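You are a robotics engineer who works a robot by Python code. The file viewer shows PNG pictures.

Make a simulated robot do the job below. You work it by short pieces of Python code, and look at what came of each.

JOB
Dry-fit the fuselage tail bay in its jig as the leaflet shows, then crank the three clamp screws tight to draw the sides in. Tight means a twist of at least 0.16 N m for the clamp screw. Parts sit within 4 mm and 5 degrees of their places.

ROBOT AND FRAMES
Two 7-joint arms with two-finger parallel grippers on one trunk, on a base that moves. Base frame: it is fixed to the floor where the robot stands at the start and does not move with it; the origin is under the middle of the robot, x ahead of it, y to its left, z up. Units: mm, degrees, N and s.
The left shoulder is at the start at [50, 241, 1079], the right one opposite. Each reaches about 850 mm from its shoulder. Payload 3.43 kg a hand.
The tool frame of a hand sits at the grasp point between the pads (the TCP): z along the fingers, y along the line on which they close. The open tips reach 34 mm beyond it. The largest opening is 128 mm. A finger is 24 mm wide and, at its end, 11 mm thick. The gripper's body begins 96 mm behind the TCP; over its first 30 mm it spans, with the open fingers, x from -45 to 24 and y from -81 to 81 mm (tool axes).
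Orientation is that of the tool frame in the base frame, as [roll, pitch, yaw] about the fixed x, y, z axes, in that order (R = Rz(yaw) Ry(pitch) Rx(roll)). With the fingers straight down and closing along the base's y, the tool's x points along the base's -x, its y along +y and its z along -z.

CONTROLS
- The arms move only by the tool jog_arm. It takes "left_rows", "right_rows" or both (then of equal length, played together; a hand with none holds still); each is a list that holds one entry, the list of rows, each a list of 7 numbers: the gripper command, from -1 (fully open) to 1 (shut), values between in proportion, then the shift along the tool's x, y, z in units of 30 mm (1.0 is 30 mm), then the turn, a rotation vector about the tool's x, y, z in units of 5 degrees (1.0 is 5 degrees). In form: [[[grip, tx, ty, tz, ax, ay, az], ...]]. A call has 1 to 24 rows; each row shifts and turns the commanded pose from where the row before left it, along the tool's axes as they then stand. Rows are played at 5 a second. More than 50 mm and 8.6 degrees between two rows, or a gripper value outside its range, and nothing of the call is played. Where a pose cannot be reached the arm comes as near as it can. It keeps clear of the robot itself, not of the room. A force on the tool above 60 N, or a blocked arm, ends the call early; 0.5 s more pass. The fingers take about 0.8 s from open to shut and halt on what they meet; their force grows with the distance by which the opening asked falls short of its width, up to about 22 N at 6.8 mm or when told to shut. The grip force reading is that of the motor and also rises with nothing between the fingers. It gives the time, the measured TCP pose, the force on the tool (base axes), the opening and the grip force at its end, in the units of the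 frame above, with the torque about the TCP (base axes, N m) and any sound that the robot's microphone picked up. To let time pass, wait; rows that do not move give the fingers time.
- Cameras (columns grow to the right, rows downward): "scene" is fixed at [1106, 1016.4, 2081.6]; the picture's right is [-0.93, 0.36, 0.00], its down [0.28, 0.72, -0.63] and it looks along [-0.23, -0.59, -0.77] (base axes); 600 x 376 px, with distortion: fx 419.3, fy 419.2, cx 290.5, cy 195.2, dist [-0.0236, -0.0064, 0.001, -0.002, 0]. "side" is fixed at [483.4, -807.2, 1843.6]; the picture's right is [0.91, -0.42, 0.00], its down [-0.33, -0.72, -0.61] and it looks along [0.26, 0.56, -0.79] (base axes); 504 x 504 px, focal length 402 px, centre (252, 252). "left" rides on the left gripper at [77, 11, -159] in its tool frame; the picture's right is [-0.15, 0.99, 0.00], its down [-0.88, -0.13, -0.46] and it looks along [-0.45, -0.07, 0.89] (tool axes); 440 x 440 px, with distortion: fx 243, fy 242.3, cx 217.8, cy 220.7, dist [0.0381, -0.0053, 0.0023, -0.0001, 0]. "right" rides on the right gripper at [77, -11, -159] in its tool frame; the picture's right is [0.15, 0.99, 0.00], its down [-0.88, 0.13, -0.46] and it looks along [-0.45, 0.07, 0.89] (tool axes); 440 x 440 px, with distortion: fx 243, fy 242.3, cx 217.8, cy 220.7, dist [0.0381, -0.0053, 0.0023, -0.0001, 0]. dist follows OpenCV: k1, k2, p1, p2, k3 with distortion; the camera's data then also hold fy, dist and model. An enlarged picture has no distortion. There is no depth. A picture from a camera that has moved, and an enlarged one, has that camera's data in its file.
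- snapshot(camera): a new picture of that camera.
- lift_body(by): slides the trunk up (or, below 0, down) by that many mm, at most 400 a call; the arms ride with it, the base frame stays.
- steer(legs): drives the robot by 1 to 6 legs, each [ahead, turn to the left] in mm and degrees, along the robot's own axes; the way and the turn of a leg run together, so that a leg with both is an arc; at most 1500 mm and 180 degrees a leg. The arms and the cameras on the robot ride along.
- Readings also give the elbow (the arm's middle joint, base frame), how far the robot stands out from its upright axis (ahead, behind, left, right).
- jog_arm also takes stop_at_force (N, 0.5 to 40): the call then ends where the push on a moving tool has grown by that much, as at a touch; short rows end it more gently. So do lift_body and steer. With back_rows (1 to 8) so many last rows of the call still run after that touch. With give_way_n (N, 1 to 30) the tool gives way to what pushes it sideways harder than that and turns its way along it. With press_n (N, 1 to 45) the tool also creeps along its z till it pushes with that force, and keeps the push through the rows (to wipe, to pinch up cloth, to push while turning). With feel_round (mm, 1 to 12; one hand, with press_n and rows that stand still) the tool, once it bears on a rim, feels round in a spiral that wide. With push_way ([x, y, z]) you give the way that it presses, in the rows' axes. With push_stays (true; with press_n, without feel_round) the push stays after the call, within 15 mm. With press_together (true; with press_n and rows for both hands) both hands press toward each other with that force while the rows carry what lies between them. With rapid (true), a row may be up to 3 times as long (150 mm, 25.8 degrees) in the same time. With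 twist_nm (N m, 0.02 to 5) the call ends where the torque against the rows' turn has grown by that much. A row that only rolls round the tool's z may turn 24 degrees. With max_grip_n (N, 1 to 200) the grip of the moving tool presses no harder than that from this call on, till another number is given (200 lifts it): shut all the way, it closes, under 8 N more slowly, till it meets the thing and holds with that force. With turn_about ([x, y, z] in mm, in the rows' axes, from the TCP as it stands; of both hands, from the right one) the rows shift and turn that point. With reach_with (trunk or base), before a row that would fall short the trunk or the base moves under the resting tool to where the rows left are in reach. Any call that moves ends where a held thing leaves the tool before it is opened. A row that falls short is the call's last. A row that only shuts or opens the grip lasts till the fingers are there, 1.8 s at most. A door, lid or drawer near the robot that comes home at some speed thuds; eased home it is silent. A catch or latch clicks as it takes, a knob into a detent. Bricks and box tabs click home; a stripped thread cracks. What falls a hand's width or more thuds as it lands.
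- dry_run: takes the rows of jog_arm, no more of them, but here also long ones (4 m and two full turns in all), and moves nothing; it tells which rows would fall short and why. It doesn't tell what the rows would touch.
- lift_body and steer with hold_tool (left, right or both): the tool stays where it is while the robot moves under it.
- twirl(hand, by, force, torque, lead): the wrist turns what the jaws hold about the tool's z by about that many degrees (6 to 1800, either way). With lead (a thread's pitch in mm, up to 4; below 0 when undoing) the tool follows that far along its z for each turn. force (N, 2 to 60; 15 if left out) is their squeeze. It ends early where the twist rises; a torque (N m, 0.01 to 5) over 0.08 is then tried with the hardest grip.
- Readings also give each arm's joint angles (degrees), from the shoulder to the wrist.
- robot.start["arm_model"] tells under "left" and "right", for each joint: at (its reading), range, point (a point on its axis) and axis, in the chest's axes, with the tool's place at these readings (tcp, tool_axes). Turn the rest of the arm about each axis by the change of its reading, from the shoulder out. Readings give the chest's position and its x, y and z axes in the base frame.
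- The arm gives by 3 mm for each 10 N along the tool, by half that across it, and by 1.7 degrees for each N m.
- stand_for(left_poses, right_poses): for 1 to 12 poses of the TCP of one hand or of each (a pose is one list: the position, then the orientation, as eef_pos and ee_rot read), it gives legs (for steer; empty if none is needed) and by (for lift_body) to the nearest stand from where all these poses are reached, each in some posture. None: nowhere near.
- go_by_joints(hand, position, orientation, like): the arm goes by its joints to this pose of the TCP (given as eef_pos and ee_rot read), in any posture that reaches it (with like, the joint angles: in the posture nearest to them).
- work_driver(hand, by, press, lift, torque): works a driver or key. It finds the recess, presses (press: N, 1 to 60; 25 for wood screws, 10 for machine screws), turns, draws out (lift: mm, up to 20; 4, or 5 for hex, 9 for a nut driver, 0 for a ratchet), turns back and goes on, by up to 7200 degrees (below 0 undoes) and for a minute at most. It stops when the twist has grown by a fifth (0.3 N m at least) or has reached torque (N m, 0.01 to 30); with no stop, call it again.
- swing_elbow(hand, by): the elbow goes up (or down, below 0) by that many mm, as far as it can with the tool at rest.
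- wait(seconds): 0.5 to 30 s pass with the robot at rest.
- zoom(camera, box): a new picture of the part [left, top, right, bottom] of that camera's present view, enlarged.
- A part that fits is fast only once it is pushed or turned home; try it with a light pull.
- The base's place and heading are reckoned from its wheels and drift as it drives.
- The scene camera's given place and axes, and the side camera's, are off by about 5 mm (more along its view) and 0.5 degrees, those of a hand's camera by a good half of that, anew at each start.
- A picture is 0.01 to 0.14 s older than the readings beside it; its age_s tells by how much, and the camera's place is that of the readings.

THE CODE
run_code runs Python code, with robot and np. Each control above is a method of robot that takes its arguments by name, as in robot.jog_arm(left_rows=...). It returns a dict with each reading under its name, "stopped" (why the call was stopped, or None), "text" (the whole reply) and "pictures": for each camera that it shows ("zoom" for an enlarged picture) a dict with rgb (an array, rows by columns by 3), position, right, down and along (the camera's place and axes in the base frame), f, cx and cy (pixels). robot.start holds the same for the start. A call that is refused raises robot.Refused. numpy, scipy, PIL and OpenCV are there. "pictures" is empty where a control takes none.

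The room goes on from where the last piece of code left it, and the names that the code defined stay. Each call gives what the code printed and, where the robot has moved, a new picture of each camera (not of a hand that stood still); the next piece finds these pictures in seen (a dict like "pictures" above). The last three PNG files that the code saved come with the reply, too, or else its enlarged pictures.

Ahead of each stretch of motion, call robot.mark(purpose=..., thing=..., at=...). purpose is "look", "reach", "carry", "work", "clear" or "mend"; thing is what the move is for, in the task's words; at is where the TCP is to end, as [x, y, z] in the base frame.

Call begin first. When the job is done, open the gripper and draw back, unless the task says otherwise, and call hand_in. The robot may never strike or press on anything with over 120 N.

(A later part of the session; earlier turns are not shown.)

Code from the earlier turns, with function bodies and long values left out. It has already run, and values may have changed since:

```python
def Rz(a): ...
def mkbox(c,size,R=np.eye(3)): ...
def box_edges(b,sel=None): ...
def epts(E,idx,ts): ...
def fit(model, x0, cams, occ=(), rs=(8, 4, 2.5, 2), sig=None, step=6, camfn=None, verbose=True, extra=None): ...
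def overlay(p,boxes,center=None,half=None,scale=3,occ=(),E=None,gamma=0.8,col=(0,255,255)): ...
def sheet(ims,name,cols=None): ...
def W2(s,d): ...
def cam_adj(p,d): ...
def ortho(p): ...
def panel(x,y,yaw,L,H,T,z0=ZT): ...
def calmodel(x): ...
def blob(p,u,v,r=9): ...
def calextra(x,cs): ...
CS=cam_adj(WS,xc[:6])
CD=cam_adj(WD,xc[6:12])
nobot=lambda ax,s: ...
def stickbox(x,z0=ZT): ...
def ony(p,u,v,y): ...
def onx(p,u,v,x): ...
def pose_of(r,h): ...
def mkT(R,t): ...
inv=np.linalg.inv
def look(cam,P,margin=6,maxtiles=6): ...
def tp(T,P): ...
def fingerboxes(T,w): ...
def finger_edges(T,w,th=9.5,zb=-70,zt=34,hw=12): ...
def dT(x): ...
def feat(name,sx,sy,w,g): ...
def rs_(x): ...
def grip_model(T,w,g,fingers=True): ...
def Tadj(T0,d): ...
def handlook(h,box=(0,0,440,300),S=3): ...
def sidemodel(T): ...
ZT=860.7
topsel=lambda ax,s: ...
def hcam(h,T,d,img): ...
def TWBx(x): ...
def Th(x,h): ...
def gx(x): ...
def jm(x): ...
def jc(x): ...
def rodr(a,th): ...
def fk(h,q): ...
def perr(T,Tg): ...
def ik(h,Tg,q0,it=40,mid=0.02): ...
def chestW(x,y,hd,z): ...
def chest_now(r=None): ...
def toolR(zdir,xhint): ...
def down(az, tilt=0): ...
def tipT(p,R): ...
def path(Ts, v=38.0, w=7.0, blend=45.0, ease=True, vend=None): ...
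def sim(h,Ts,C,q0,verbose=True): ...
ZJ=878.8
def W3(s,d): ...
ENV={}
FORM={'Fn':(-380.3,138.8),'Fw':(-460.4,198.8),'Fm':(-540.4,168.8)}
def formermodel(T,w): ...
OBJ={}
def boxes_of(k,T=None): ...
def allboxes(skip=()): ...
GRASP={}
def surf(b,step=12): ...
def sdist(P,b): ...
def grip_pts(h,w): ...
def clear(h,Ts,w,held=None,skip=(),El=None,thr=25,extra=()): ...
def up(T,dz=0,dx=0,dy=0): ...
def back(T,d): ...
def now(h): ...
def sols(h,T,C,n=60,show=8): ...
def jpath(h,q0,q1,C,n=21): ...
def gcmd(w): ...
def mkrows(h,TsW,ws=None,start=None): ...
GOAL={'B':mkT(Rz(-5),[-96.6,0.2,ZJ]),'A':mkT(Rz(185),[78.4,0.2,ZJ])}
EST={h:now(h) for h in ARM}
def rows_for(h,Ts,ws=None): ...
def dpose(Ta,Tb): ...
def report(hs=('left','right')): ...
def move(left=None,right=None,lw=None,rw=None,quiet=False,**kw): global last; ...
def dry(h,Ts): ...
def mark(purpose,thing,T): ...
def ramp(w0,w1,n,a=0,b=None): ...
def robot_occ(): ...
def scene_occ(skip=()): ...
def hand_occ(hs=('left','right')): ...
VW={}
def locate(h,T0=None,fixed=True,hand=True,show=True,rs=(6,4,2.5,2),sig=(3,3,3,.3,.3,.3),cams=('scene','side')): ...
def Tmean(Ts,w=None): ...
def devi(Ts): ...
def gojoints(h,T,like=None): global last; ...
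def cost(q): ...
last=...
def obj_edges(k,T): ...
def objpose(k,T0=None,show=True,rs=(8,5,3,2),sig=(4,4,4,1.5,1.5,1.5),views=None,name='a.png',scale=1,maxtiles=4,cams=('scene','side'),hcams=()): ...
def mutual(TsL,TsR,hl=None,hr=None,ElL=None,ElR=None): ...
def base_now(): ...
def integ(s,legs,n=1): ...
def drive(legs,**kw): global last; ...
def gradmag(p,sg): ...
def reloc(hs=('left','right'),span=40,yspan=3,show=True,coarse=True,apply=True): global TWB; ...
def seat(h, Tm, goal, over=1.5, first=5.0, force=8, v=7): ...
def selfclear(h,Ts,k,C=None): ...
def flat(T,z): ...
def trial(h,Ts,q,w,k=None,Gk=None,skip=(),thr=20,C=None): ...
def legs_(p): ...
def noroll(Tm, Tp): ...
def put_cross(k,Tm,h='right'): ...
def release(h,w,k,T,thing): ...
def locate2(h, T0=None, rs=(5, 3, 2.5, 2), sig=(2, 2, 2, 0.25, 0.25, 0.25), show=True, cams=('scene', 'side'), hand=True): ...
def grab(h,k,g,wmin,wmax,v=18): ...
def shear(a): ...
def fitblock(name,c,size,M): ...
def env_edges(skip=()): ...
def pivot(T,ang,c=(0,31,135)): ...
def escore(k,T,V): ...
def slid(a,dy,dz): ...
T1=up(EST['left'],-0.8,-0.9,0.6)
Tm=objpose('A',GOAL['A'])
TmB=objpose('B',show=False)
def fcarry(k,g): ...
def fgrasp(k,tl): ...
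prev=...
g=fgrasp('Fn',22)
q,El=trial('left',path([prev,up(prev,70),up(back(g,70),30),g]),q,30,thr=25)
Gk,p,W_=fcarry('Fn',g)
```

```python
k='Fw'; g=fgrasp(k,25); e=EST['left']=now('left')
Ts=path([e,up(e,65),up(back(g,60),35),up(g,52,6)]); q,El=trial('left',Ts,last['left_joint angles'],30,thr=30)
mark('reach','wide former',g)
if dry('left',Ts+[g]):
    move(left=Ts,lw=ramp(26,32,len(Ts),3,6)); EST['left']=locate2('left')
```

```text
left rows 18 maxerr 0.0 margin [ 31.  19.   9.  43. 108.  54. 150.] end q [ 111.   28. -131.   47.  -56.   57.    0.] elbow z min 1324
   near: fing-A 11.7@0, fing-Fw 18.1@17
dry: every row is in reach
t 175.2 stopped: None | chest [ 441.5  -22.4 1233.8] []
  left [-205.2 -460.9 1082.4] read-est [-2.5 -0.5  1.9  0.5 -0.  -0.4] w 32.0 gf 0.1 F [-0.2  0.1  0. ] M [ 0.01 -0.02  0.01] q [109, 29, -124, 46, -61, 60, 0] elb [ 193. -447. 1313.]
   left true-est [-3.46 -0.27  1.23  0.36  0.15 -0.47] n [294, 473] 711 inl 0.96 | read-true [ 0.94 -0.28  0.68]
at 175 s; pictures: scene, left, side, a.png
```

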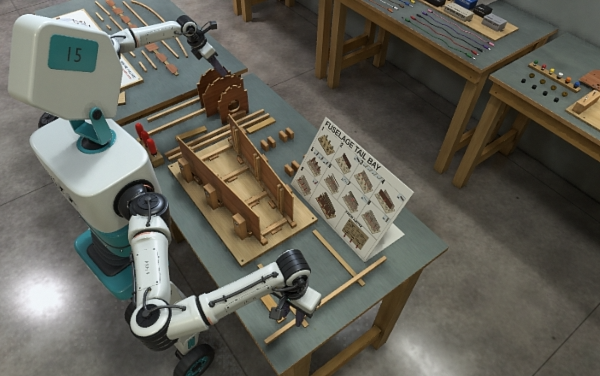

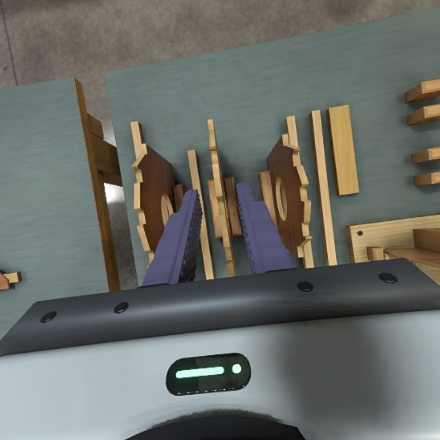

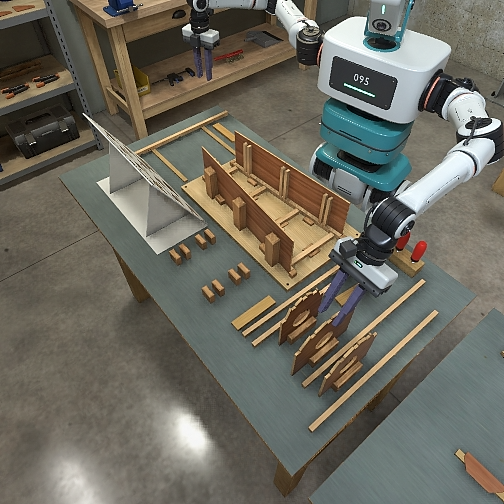

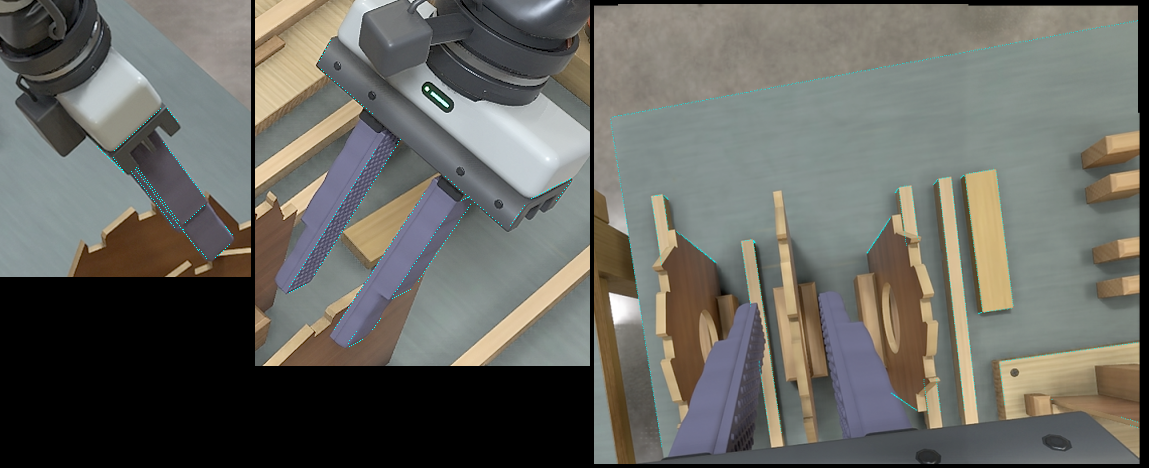

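```python
def fcarry(k,g):
    Gk=inv(OBJ[k])@g; p=GOAL[k]@Gk; hz=1029-(ZJ+16)
    return Gk,p,[g,up(g,65),up(g,1056-ZT,150),up(p,hz+26,0,-70),up(p,hz+9,0,-14)]
Gk,p,W_=fcarry(k,g); TsC=path(W_,v=32,vend=3.5); q,El=trial('left',TsC,last['left_joint angles'],6,k,Gk,thr=25)
if dry('left',[g]+TsC+[p]) and grab('left',k,g,4,8):
    mark('carry','wide former',p)
    move(left=TsC); Tm=objpose(k,EST['left']@inv(GRASP['left']),scale=1.5,maxtiles=2); print('goal-meas',dpose(Tm,GOAL[k]))
    T=locate2('left',show=False); print('by hand',dpose(T@inv(GRASP['left']),GOAL[k]))
```

```text
left rows 20 maxerr 0.0 margin [ 33.  51.  24.  37.  90.  38. 108.] end q [ 134.   29. -107.  107.  -74.   75.   64.] elbow z min 1293
   near: held-frackFw-1 0.5@0, held-frackFw1 0.5@0, held-B 9.5@19, held-A 9.6@19, held-table 13.6@0
dry: every row is in reach
grip 5.7 21.7 [-0.4, 1.3, -0.8] True
t 182.1 stopped: None | chest [ 441.4  -22.5 1234.4] []
  left [  -3.5 -182.1 1204.7] read-est [-1.1  1.7 -1.1 -0.3  0.   0.1] w 5.7 gf 22.2 F [ 0.2  0.7 -0.7] M [-0.03 -0.02  0.  ] q [142, 26, -116, 107, -68, 67, 62] elb [ 280. -419. 1454.]
n [243, 243] med|res| 0.27 inl 0.85
   Fw meas-pred [-1.67  0.46 -0.27 -0.29 -0.01  0.19] pos [ -10.47 -183.34 1037.73] rpy [-0.29 -0.01  0.19]
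goal-meas [   1.67   13.54 -142.93    0.29    0.01   -0.19]
   left true-est [-0.13  1.89 -2.45 -0.35  0.13  0.09] n [200, 351] 2482 inl 0.94 | read-true [-0.92 -0.2   1.36]
by hand [   0.5    13.15 -140.77    0.35   -0.13   -0.09]
at 182 s; pictures: scene, left, side, a.png
```

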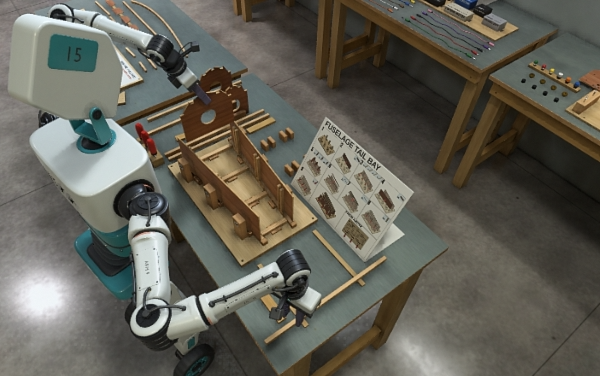

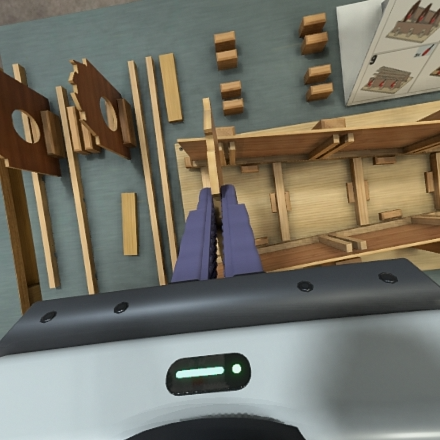

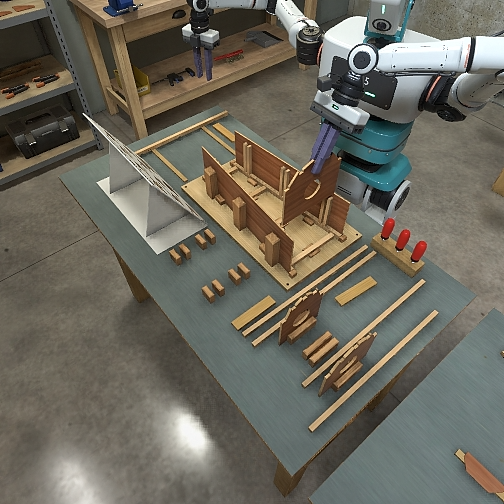

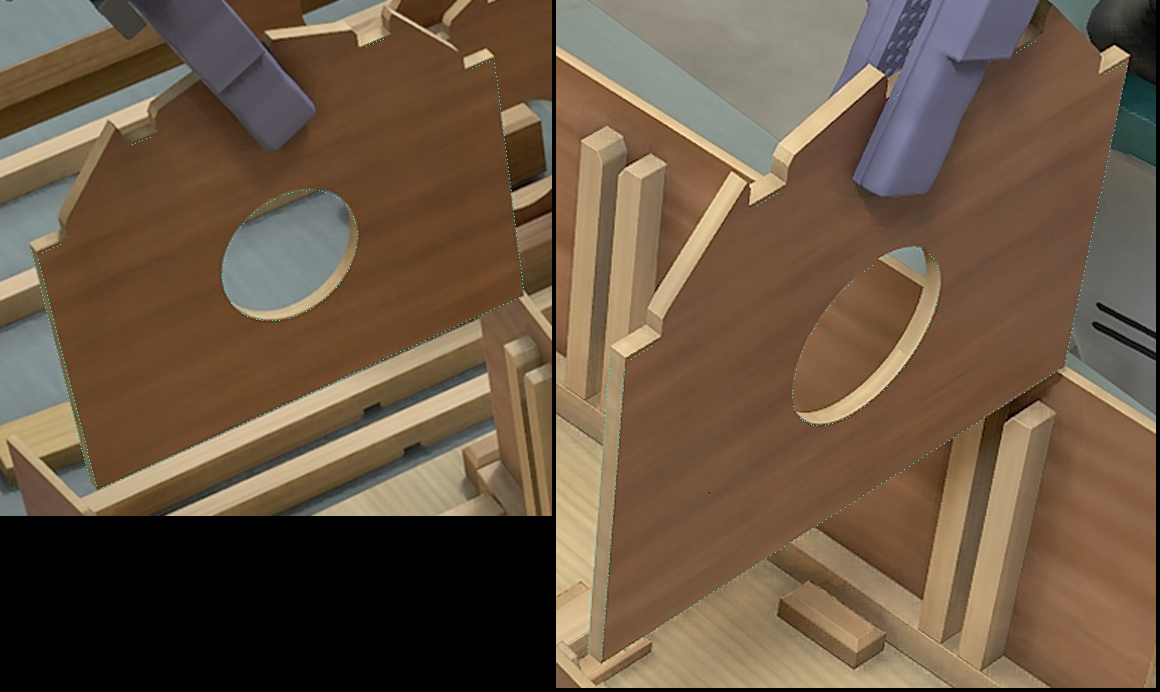

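```python
def put_former(k,Tm,h='left'):
    GRASP[h]=inv(Tm)@EST[h]; g=GOAL[k]@GRASP[h]; z0=GOAL[k][2,3]; dy=Tm[1,3]-GOAL[k][1,3]
    Ts=path([EST[h],up(g,1024.5-z0,0,dy+1),up(g,1020-z0),up(g,-2)],v=9,blend=3,vend=2)
    move(**{h:Ts},stop_at_force=5)
    Tm=objpose(k,EST[h]@inv(GRASP[h]),scale=1.5,maxtiles=2,rs=(5,3,2)); print('goal-meas',dpose(Tm,GOAL[k])); return Tm
Tm=put_former(k,Tm)
```

```text
t 189.1 stopped: stopped in row 19 (left hand): the force on the tool changed by as much as was asked; the commanded pose now lies on the row's line, as far along as the tool got | chest [ 442.   -21.2 1232.8] []
  left [   0.3 -169.4 1062.2] read-est [-1.1  1.  -1.2 -0.3  0.   0.1] w 5.7 gf 22.1 F [ 1.  -0.  -0.8] M [ 0.   -0.03  0.  ] q [133, 20, -127, 117, -88, 51, 82] elb [ 225. -397. 1426.]
n [103, 104] med|res| 0.23 inl 0.90
   Fw meas-pred [-0.91 -0.59  0.71 -0.2  -0.4  -0.48] pos [  -7.62 -169.51  896.01] rpy [-0.13 -0.42 -0.26]
goal-meas [-1.18 -0.29 -1.21  0.13  0.42  0.26]
at 189 s; pictures: scene, left, side, a.png
```

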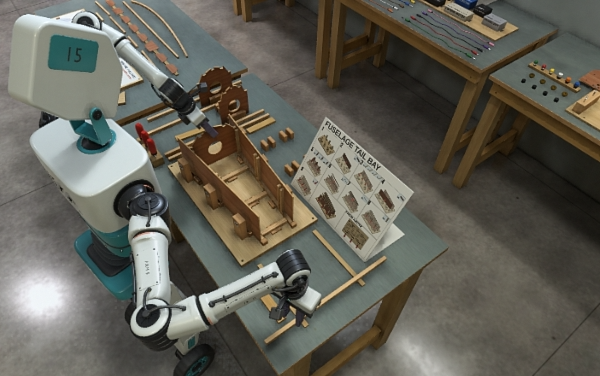

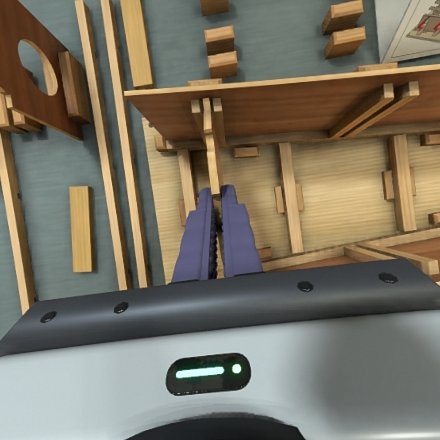

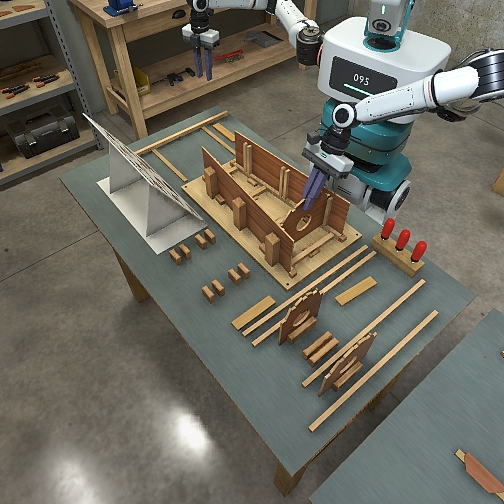

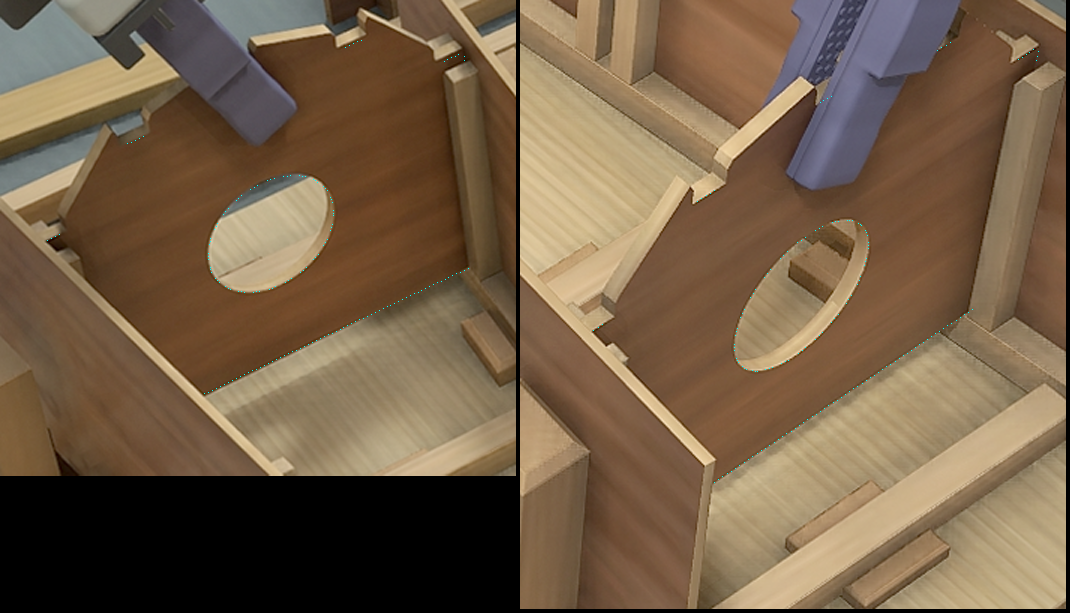

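```python
def settle(k,Tm,h='left',dz=-0.6):
    d=GOAL[k][:3,3]-Tm[:3,3]
    if abs(d[0])>0.6:
        T1=up(EST[h],dz,d[0],0); move(**{h:[T1,T1]},quiet=True)
settle(k,Tm); release('left',26,k,GOAL[k],'wide former')
k='Fm'; g=fgrasp(k,30); e=EST['left']
Ts=path([e,up(e,70),up(back(g,60),35),up(g,52,6)]); q,El=trial('left',Ts,last['left_joint angles'],30,thr=30)
mark('reach','middle former',g)
if dry('left',Ts+[g]):
    move(left=Ts,lw=ramp(26,32,len(Ts),3,6)); EST['left']=locate2('left',show=False)
    Tm=objpose('Fw',scale=1.5,maxtiles=2,rs=(4,3,2)); OBJ['Fw']=flat(Tm,ZJ+16)
```

```text
left rows 16 maxerr 0.0 margin [34. 44. 22. 27. 78. 54. 93.] end q [ 102.   36. -110.   40.  -69.   60.   -9.] elbow z min 1282
   near: fing-Fw 11.6@0, fing-Fm 17.5@15
dry: every row is in reach
t 194.2 stopped: None | chest [ 442.2  -21.1 1232.8] []
  left [-199.9 -540.3 1078.7] read-est [ 0.2  0.1 -0.4 -0.3  0.1 -0.1] w 31.7 gf 0.1 F [-0.1 -0.6 -0.1] M [ 0.01 -0.02  0.  ] q [104, 36, -115, 40, -66, 58, -10] elb [ 215. -477. 1284.]
   left true-est [-1.97  0.72 -0.16 -0.25  0.19 -0.18] n [211, 479] 545 inl 0.97 | read-true [ 2.17 -0.61 -0.26]
n [114, 107] med|res| 0.22 inl 0.88
   Fw meas-pred [-0.19 -0.84  0.77 -0.2  -0.43 -0.19] pos [  -8.99 -170.64  895.57] rpy [-0.2  -0.43 -0.19]
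at 194 s; pictures: scene, left, side, a.png
```

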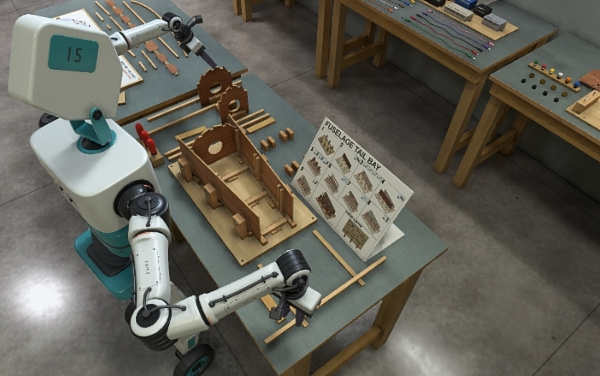

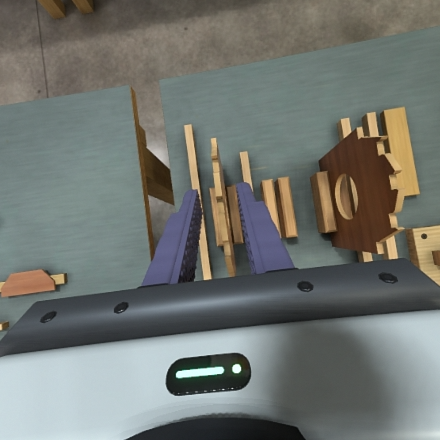

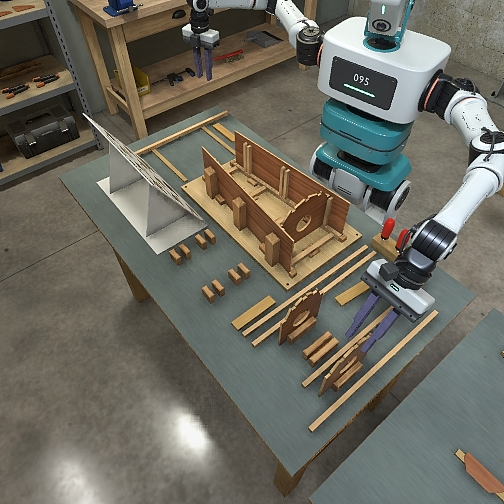

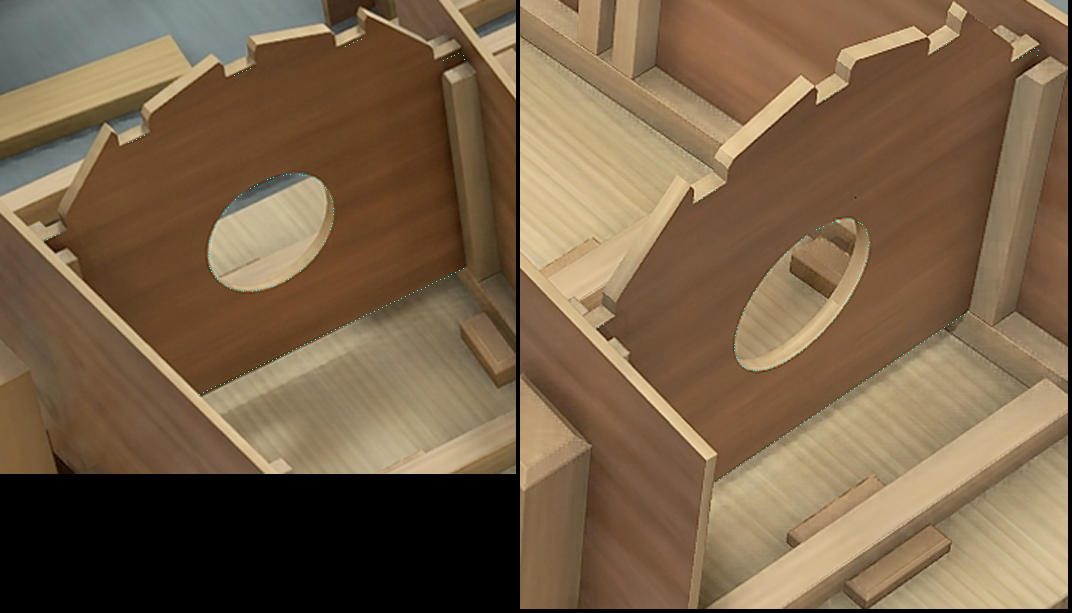

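```python
FD=dict(sh=121.5,sn=151.5,cn=161.5,hz=71.,hr=30.,o=0.3,dw=0.,nw=6.6)
def former_edges(w,T,d):
    R=T[:3,:3]; ex,ey,ez=R.T; w=w+d['dw']; b=mkbox(tp(T,[0,0,d['sh']/2]),[w,6,d['sh']],R)
    E=box_edges(b,lambda ax,s:ax==2 or (ax==0 and s.get(2)==-1)); o=w/4+d['o']; nw=d['nw']
    for sy in (-1,1):
        for x0,x1,z in ((-w/2,-w/2+12,d['sh']),(w/2-12,w/2,d['sh']),(-o-6,-o+6,d['sn']),(o-6,o+6,d['sn']),(-6,6,d['cn'])):
            E.append((tp(T,[x0,sy*3,z]),tp(T,[x1,sy*3,z]),sy*ey,sy*ey))
        for x0,z in ((-o,d['sn']),(o,d['sn']),(0,d['cn'])):
            for sx in (-1,1): E.append((tp(T,[x0+sx*nw,sy*3,z]),tp(T,[x0+sx*nw,sy*3,z+5]),sy*ey,sy*ey))
        for a in np.arange(0,360,8):
            p0,p1=[[d['hr']*np.cos(np.radians(t)),sy*3,d['hz']+d['hr']*np.sin(np.radians(t))] for t in (a,a+8)]
            E.append((tp(T,p0),tp(T,p1),sy*ey,sy*ey))
    return E,[b,mkbox(tp(T,[0,0,135]),[w*0.6,6,30],R)]
fk_=list(FD); V=VW['obj']
racks=[b for n,b in ENV.items() if n.startswith('frack')]
for kk in ('Fn',):
    def mdl(x): return former_edges(FORM[kk][1],mkT(Rz(x[2]),[x[0],x[1],ZT]),dict(zip(fk_,x[3:])))
    x=fit(mdl,[-215.1,FORM[kk][0],0]+[FD[n] for n in fk_],[CS,CD],occ=racks,rs=(3,2),sig=[1]*11,step=2); print(kk,x[:3],dict(zip(fk_,np.round(x[3:],2).tolist())))
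FD.update(zip(fk_,x[3:]))
_oe=obj_edges
def obj_edges(k,T): return former_edges(FORM[k][1],T,FD) if k[0]=='F' else _oe(k,T)
Tm=objpose('Fw',views=V,rs=(3,2),show=False); OBJ['Fw']=flat(Tm,ZJ+16)
Gk,p,W_=fcarry(k,g); hz=1029-(ZJ+16)
W_=[g,up(g,65),up(g,1085-ZT,190,60),up(p,hz+62,0,-150),up(p,hz+50,0,-50),up(p,hz+9,0,-14)]
TsC=path(W_,v=32,vend=3.5); q,El=trial('left',TsC,last['left_joint angles'],6,k,Gk,thr=25)
if dry('left',[g]+TsC+[p]) and grab('left',k,g,4,8):
    mark('carry','middle former',p)
    move(left=TsC); Tm=objpose(k,EST['left']@inv(GRASP['left']),scale=1.5,maxtiles=2); print('goal-meas',dpose(Tm,GOAL[k]))
```

```text
n [330, 327] med|res| 0.09 inl 0.99
Fn [-214.95 -380.11   -0.05] {'sh': 123.32, 'sn': 152.97, 'cn': 162.98, 'hz': 72.03, 'hr': 29.98, 'o': 0.32, 'dw': 0.06, 'nw': 6.94}
n [168, 161] med|res| 0.11 inl 0.98
   Fw meas-pred [-0.64  0.23  0.04  0.03  0.01  0.32] pos [  -9.63 -170.42  894.84] rpy [0.03 0.01 0.13]
left rows 28 maxerr 0.0 margin [34. 25. 32. 35. 85. 33. 90.] end q [131.   2. -98.  95. -79.  76.  82.] elbow z min 1267
   near: held-frackFm-1 0.5@0, held-frackFm1 0.5@0, held-B 9.5@27, held-A 9.6@27, held-table 13.8@0, held-Fw 24.8@20
dry: every row is in reach
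grip 5.6 22.0 [-0.1, 0.2, 0.3] True
t 203.1 stopped: None | chest [ 441.4  -20.2 1232.6] []
  left [  -1.9  -13.6 1206.3] read-est [-2.1  0.2  1.9 -0.1  0.1  0.4] w 5.6 gf 21.4 F [ 0.5 -0.3 -1.4] M [0.   0.   0.03] q [142, -1, -109, 94, -67, 66, 78] elb [ 240. -280. 1473.]
n [280, 285] med|res| 0.12 inl 0.99
   Fm meas-pred [-1.61  1.12 -4.71  0.02 -0.11  0.25] pos [ -10.41  -12.68 1033.29] rpy [ 0.02 -0.11  0.25]
goal-meas [   1.61   12.88 -138.49   -0.02    0.11   -0.25]
at 203 s; pictures: scene, left, side, a.png
```

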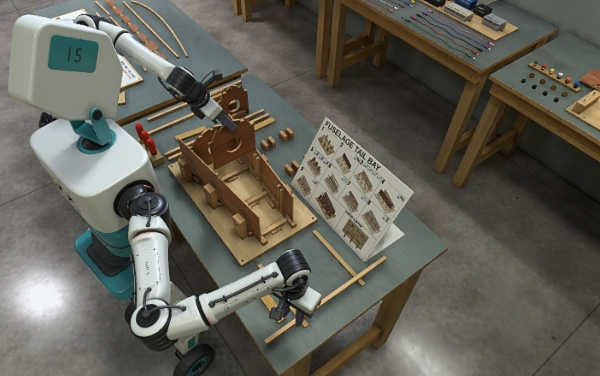

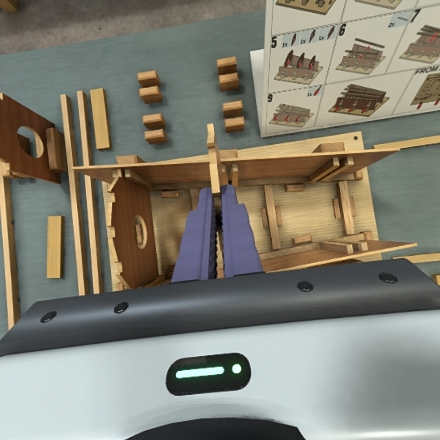

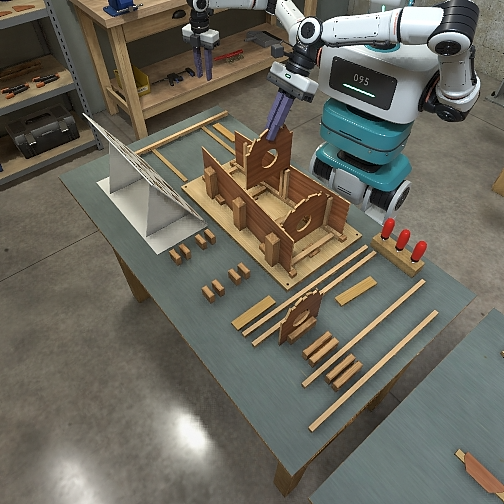

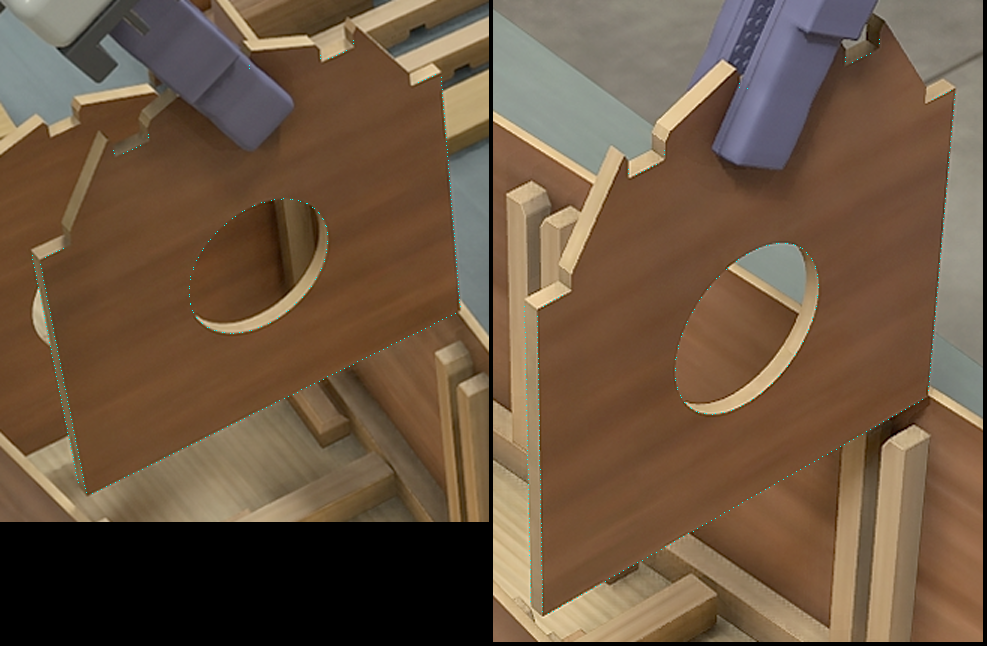

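```python
for kk in ('Fm','Fn'): GOAL[kk][0,3]=-9.3
Tm=put_former(k,Tm)
```

```text
t 209.4 stopped: None | chest [ 441.5  -20.2 1232.9] []
  left [   0.    -0.9 1067.4] read-est [-1.6  0.   3.5 -0.2 -0.   0.1] w 5.6 gf 22.0 F [-0.2  0.4  2.8] M [ 0.06 -0.02  0.06] q [135, -11, -120, 102, -81, 50, 97] elb [ 205. -233. 1439.]
n [151, 144] med|res| 0.13 inl 0.98
   Fm meas-pred [-0.16 -0.88  2.02  0.03 -0.04 -0.07] pos [ -9.46  -0.68 894.82] rpy [ 0.03 -0.04 -0.07]
goal-meas [ 0.16  0.88 -0.02 -0.03  0.04  0.07]
at 209 s; pictures: scene, left, side, a.png
```

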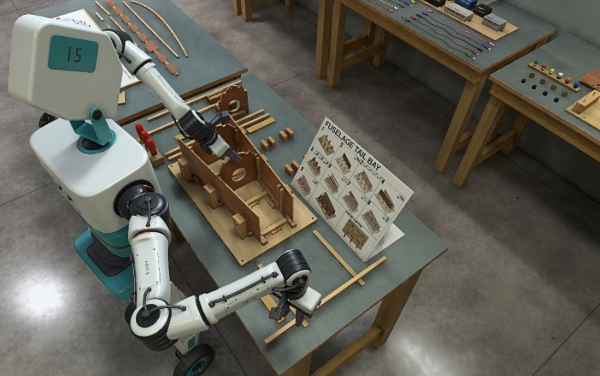

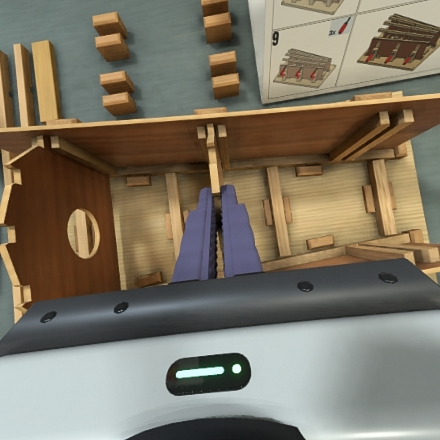

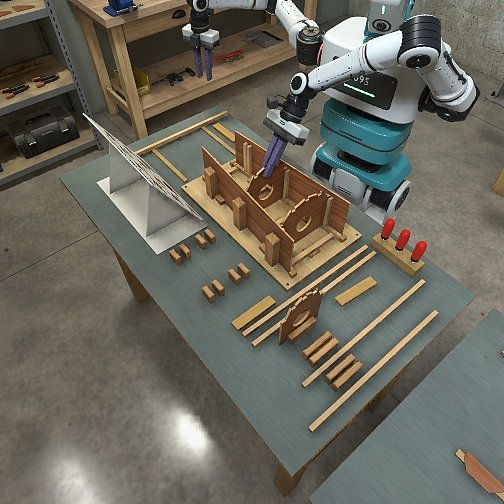

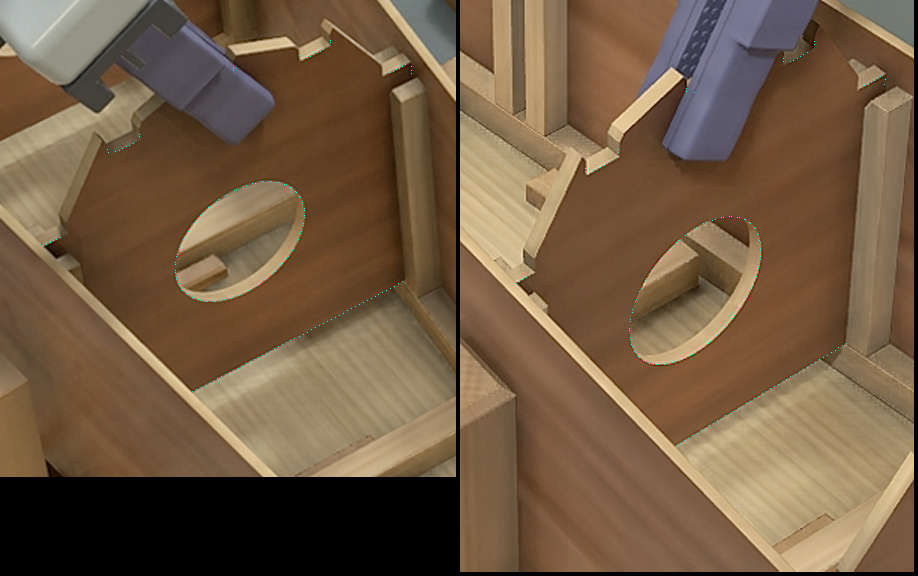

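```python
release('left',26,k,flat(Tm,ZJ+16),'middle former'); EST['left']=up(EST['left'],1)
k='Fn'; g=fgrasp(k,22); e=EST['left']; GOAL[k][1,3]=169.7
Ts=path([e,up(e,75),up(back(g,60),75,60,90),up(g,52,6)]); q,El=trial('left',Ts,last['left_joint angles'],30,thr=30)
mark('reach','narrow former',g)
if dry('left',Ts+[g]):
    move(left=Ts,lw=ramp(26,32,len(Ts),3,6)); EST['left']=locate2('left',show=False)
    Gk=inv(OBJ[k])@g; p=GOAL[k]@Gk; hz=1029-(ZJ+16)
    TsC=path([g,up(g,65),up(g,1092-ZT,150,60),up(p,hz+63,-30,-290)],v=32); q,El=trial('left',TsC,last['left_joint angles'],6,k,Gk,thr=30)
    if dry('left',[g]+TsC) and grab('left',k,g,4,8):
        mark('carry','narrow former',p)
        move(left=TsC)
        drive([[0,-18]]); reloc(span=15,yspan=2)
```

```text
left rows 16 maxerr 0.0 margin [33. 14. 29. 42. 84. 47. 77.] end q [ 106.   25. -113.   52.  -74.   66.   14.] elbow z min 1308
   near: fing-Fm 12.0@0, fing-Fn 18.6@15
dry: every row is in reach
t 214.0 stopped: None | chest [ 440.6  -21.5 1232.4] []
  left [-202.6 -380.6 1082.3] read-est [ 1.8 -0.3  1.1 -0.2  0.1  0.1] w 31.5 gf 0.0 F [ 0.1  0.6 -0.1] M [ 0.01 -0.02 -0.01] q [110, 24, -121, 52, -67, 63, 14] elb [ 180. -424. 1323.]
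   left true-est [ 0.1  -0.17  0.67 -0.1   0.26 -0.03] n [265, 460] 834 inl 0.96 | read-true [ 1.67 -0.15  0.43]
left rows 18 maxerr 0.0 margin [ 35.  37.  26.  47.  93.  33. 114.] end q [ 135.   14. -103.   85.  -65.   82.   58.] elbow z min 1300
   near: held-frackFn-1 0.5@0, held-frackFn1 0.5@0, held-table 13.5@0, held-Fw 26.9@14, held-S2 29.8@0
dry: every row is in reach
grip 5.6 21.4 [0.2, 0.4, 0.3] True
t 220.8 stopped: None | chest [ 440.6  -21.5 1232.4] []
  left [ -40.  -120.1 1262.8] read-est [-5.5  0.2  2.3  0.2 -0.2  0.2] w 5.7 gf 22.2 F [-0.1 -0.1 -0.7] M [0.02 0.07 0.02] q [141, 11, -112, 83, -57, 76, 53] elb [ 249. -348. 1468.]
base [442.7 -23.3 172.3] stands out [517.0, 280.0, 351.0, 701.0]
t 222.5 stopped: None | chest [ 440.8  -21.4 1232.5] []
  left [ -46.7   34.8 1262.7] read-est [0. 0. 0. 0. 0. 0.] w 5.7 gf 21.9 F [ 0.4  0.1 -0.5] M [-0.01  0.03  0.02] q [141, 11, -112, 83, -57, 76, 53] elb [ 156. -268. 1468.]
  right [ 365.1  626.4 1069.3] read-est [0. 0. 0. 0. 0. 0.] w 32.1 gf 0.1 F [-0.2  0.3  0.4] M [-0.02 -0.05 -0.02] q [82, 125, -74, 102, 97, -98, -31] elb [ 617.  465. 1263.]
  coarse [[8049.5, 3.0, 0.0, -0.5], [7499.7, 0.0, 0.0, 0.0], [7494.3, 3.0, -3.0, -0.5]] median 3712
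n [1357, 95] med|res| 0.17 inl 0.95
  base shift [ 3.1  -1.    0.12 -0.36] hands [ 0.03  0.06  0.02  0.08  0.23 -0.01 -0.03 -0.07  0.   -0.01  0.44  0.01]
  base now [443.6 -26.  171.9]
at 223 s; pictures: scene, right, left, side, a.png
```

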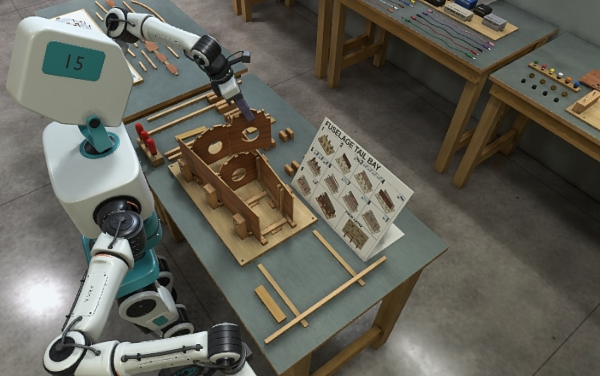

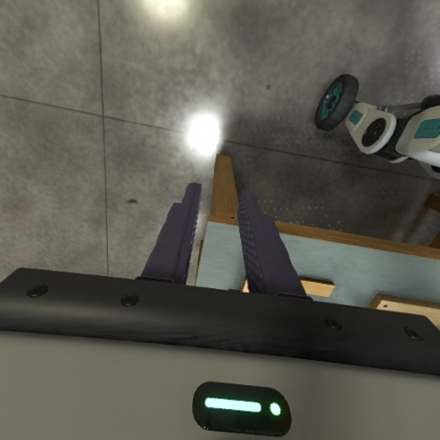

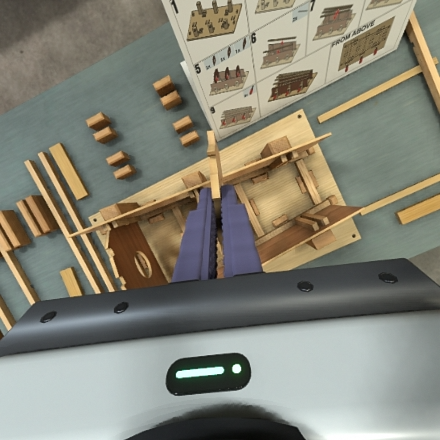

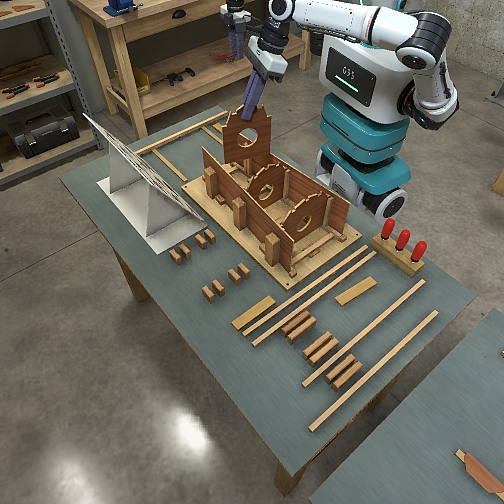

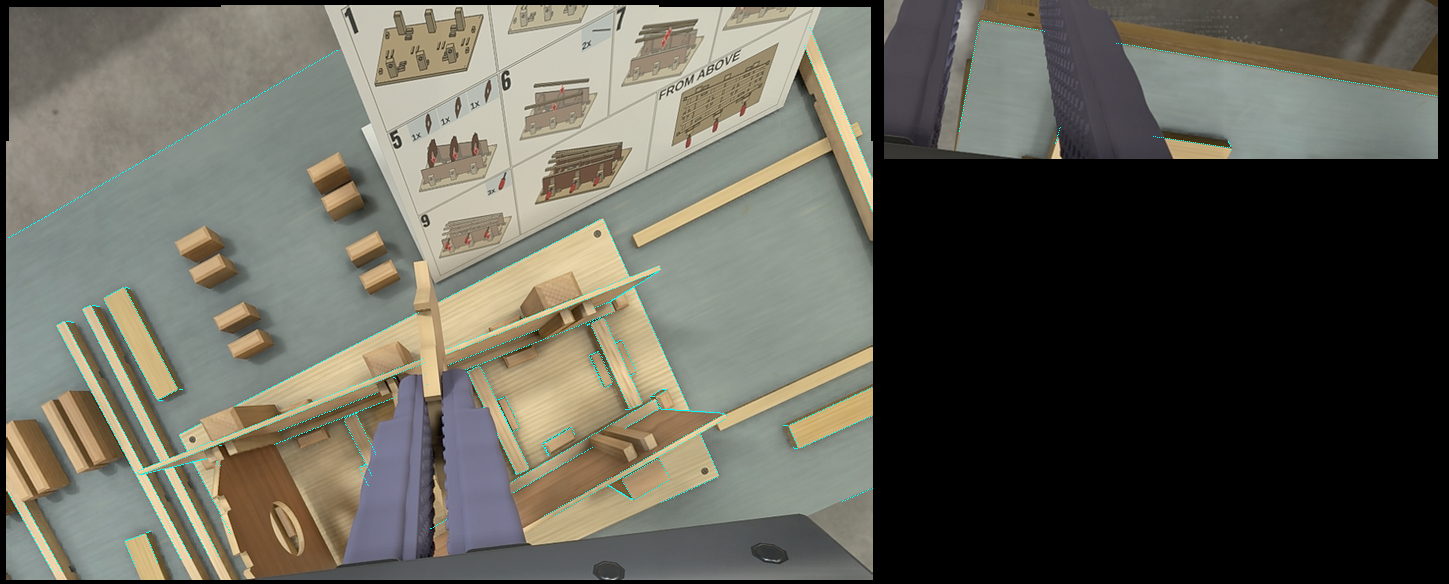

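```python
CF=chest_now()
TsC=path([EST['left'],up(p,hz+50,0,-55),up(p,hz+12,0,-14)],v=30,vend=3); q,El=trial('left',TsC+[p],last['left_joint angles'],6,k,Gk,thr=25)
if dry('left',TsC+[p]):
    move(left=TsC); Tm=objpose(k,EST['left']@inv(GRASP['left']),scale=1.5,maxtiles=2); print('goal-meas',dpose(Tm,GOAL[k]))
```

```text
left rows 8 maxerr 0.0 margin [28.  4. 27. 62. 98. 35. 80.] end q [ 126.  -19. -120.   75.  -66.   64.   92.] elbow z min 1392
   near: held-A 0.0@7, held-B -0.0@7, held-rpost2 5.2@7, held-cblk21 15.8@7, held-jig 16.1@7, held-cblk2-1 16.1@7, held-cledge2 19.3@7, held-ri128 20.9@7, held-fi128 21.1@7, held-ro128 23.4@7, held-fo128 23.5@7, held-fpost2 23.9@7
dry: every row is in reach
t 225.7 stopped: None | chest [ 441.5  -24.3 1232.1] []
  left [  -1.9  154.7 1211.7] read-est [ 2.7 -1.   2.2  0.2  0.3 -0.1] w 5.7 gf 22.0 F [ 0.1 -0.3  0.1] M [ 0.05 -0.01  0.  ] q [128, -11, -99, 68, -72, 88, 84] elb [ 131. -144. 1417.]
n [264, 276] med|res| 0.14 inl 0.99
   Fn meas-pred [-0.9  -0.3   2.08  0.17  0.65 -0.16] pos [ -10.2   155.4  1043.08] rpy [ 0.17  0.65 -0.15]
goal-meas [   0.9    14.3  -148.28   -0.17   -0.65    0.16]
at 226 s; pictures: scene, left, side, a.png
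```

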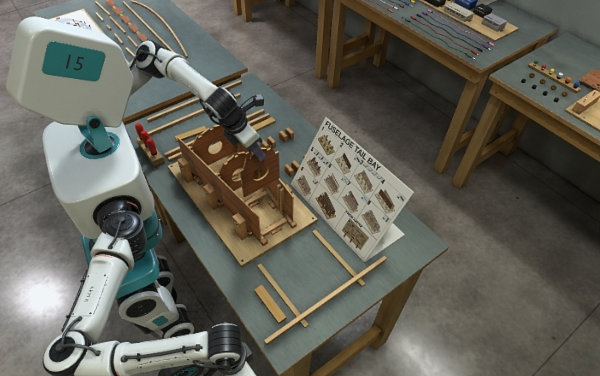

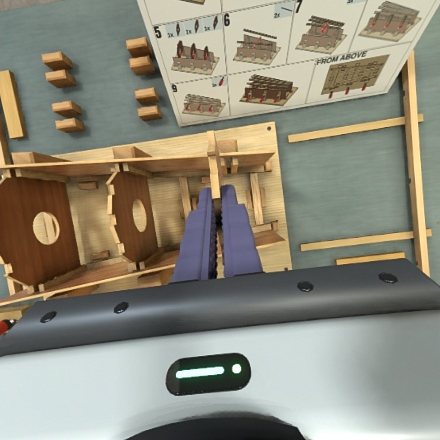

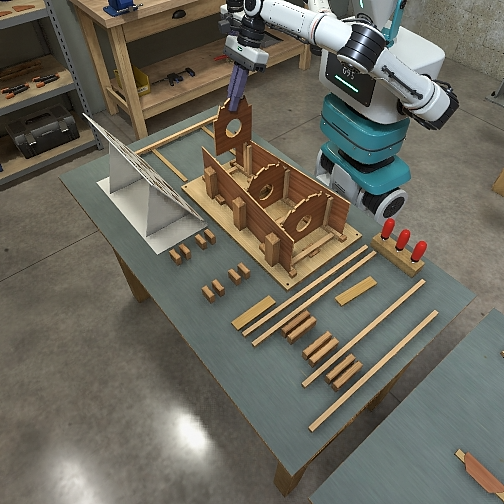

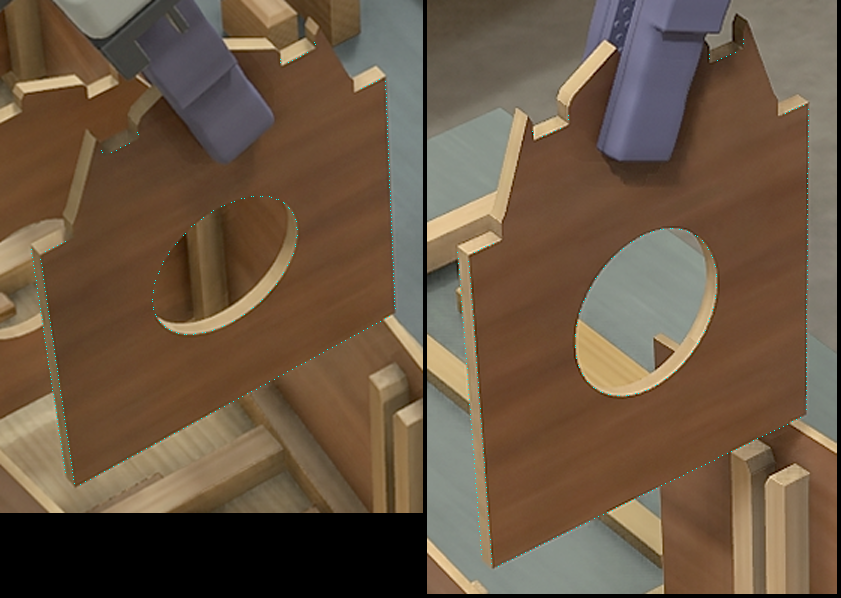

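```python
Tm=put_former(k,Tm)
```

```text
t 227.3 stopped: stopped in row 4 (left hand): the force on the tool changed by as much as was asked; the commanded pose now lies on the row's line, as far along as the tool got | chest [ 441.6  -24.3 1232. ] []
  left [  -7.3  155.2 1197.7] read-est [ 2.6 -1.   2.3  0.2  0.3 -0.1] w 5.7 gf 21.6 F [0.8 0.2 0.1] M [-0.03  0.06  0.  ] q [126, -12, -100, 68, -72, 87, 84] elb [ 131. -142. 1408.]
n [262, 277] med|res| 0.13 inl 0.99
   Fn meas-pred [ 1.69  0.55 -0.16 -0.05 -0.02  0.09] pos [ -12.41  155.61 1028.86] rpy [-0.16  0.12 -0.05]
goal-meas [   3.11   14.09 -134.06    0.16   -0.12    0.05]
at 227 s; pictures: scene, left, side, a.png
```

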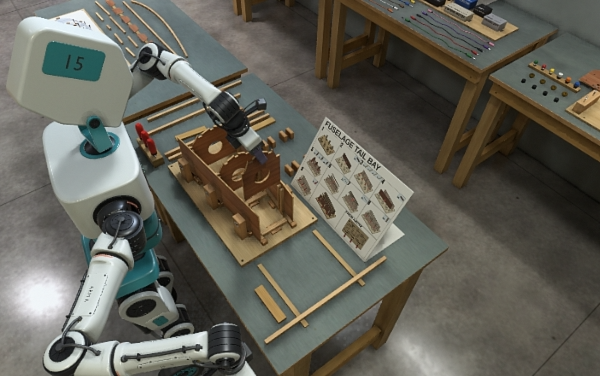

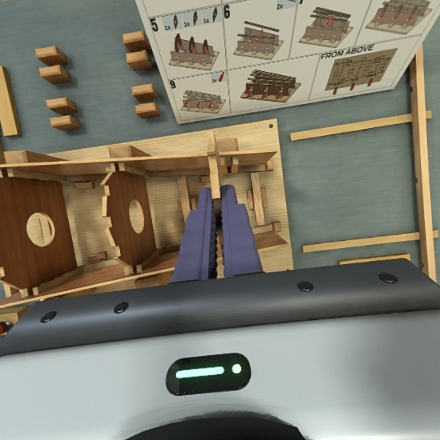

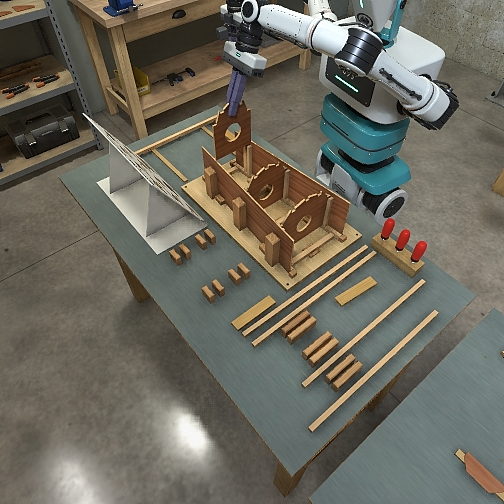

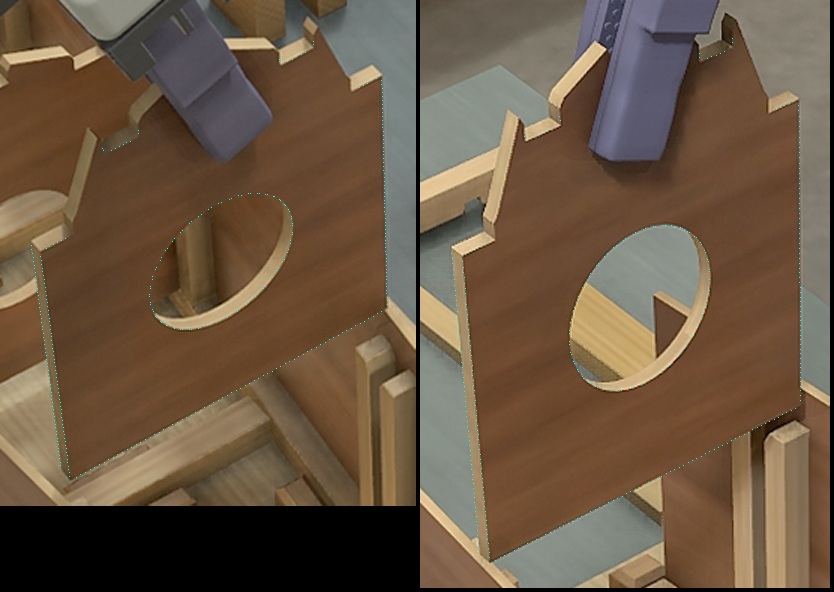

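```python
mark('mend','narrow former',up(EST['left'],1,3.5))
T1=up(EST['left'],1.0,3.5); move(left=[T1,T1])
Tm=objpose(k,up(Tm,1,3.5),show=False,maxtiles=2,rs=(5,3,2)); d=dpose(Tm,GOAL[k]); print('goal-meas',d)
if abs(d[0])<1.3:
    mark('carry','narrow former',p); Tm=put_former(k,Tm)
else: sheet([np.zeros((8,8,3),np.uint8)],'a.png')
```

```text
t 227.9 stopped: None | chest [ 441.5  -24.2 1232.1] []
  left [  -1.1  155.6 1199.7] read-est [ 5.3 -0.5  3.3  0.2  0.2 -0.1] w 5.7 gf 22.4 F [-0.3  0.3 -0.5] M [ 0.01 -0.01  0.02] q [127, -12, -100, 68, -72, 87, 85] elb [ 128. -141. 1413.]
n [262, 274] med|res| 0.17 inl 0.99
   Fn meas-pred [ 1.01  0.36  0.83  0.03 -0.07  0.03] pos [  -7.9   155.97 1030.69] rpy [-0.13  0.05 -0.02]
goal-meas [  -1.4    13.73 -135.89    0.13   -0.05    0.02]
at 228 s; pictures: scene, left, side, a.png
```

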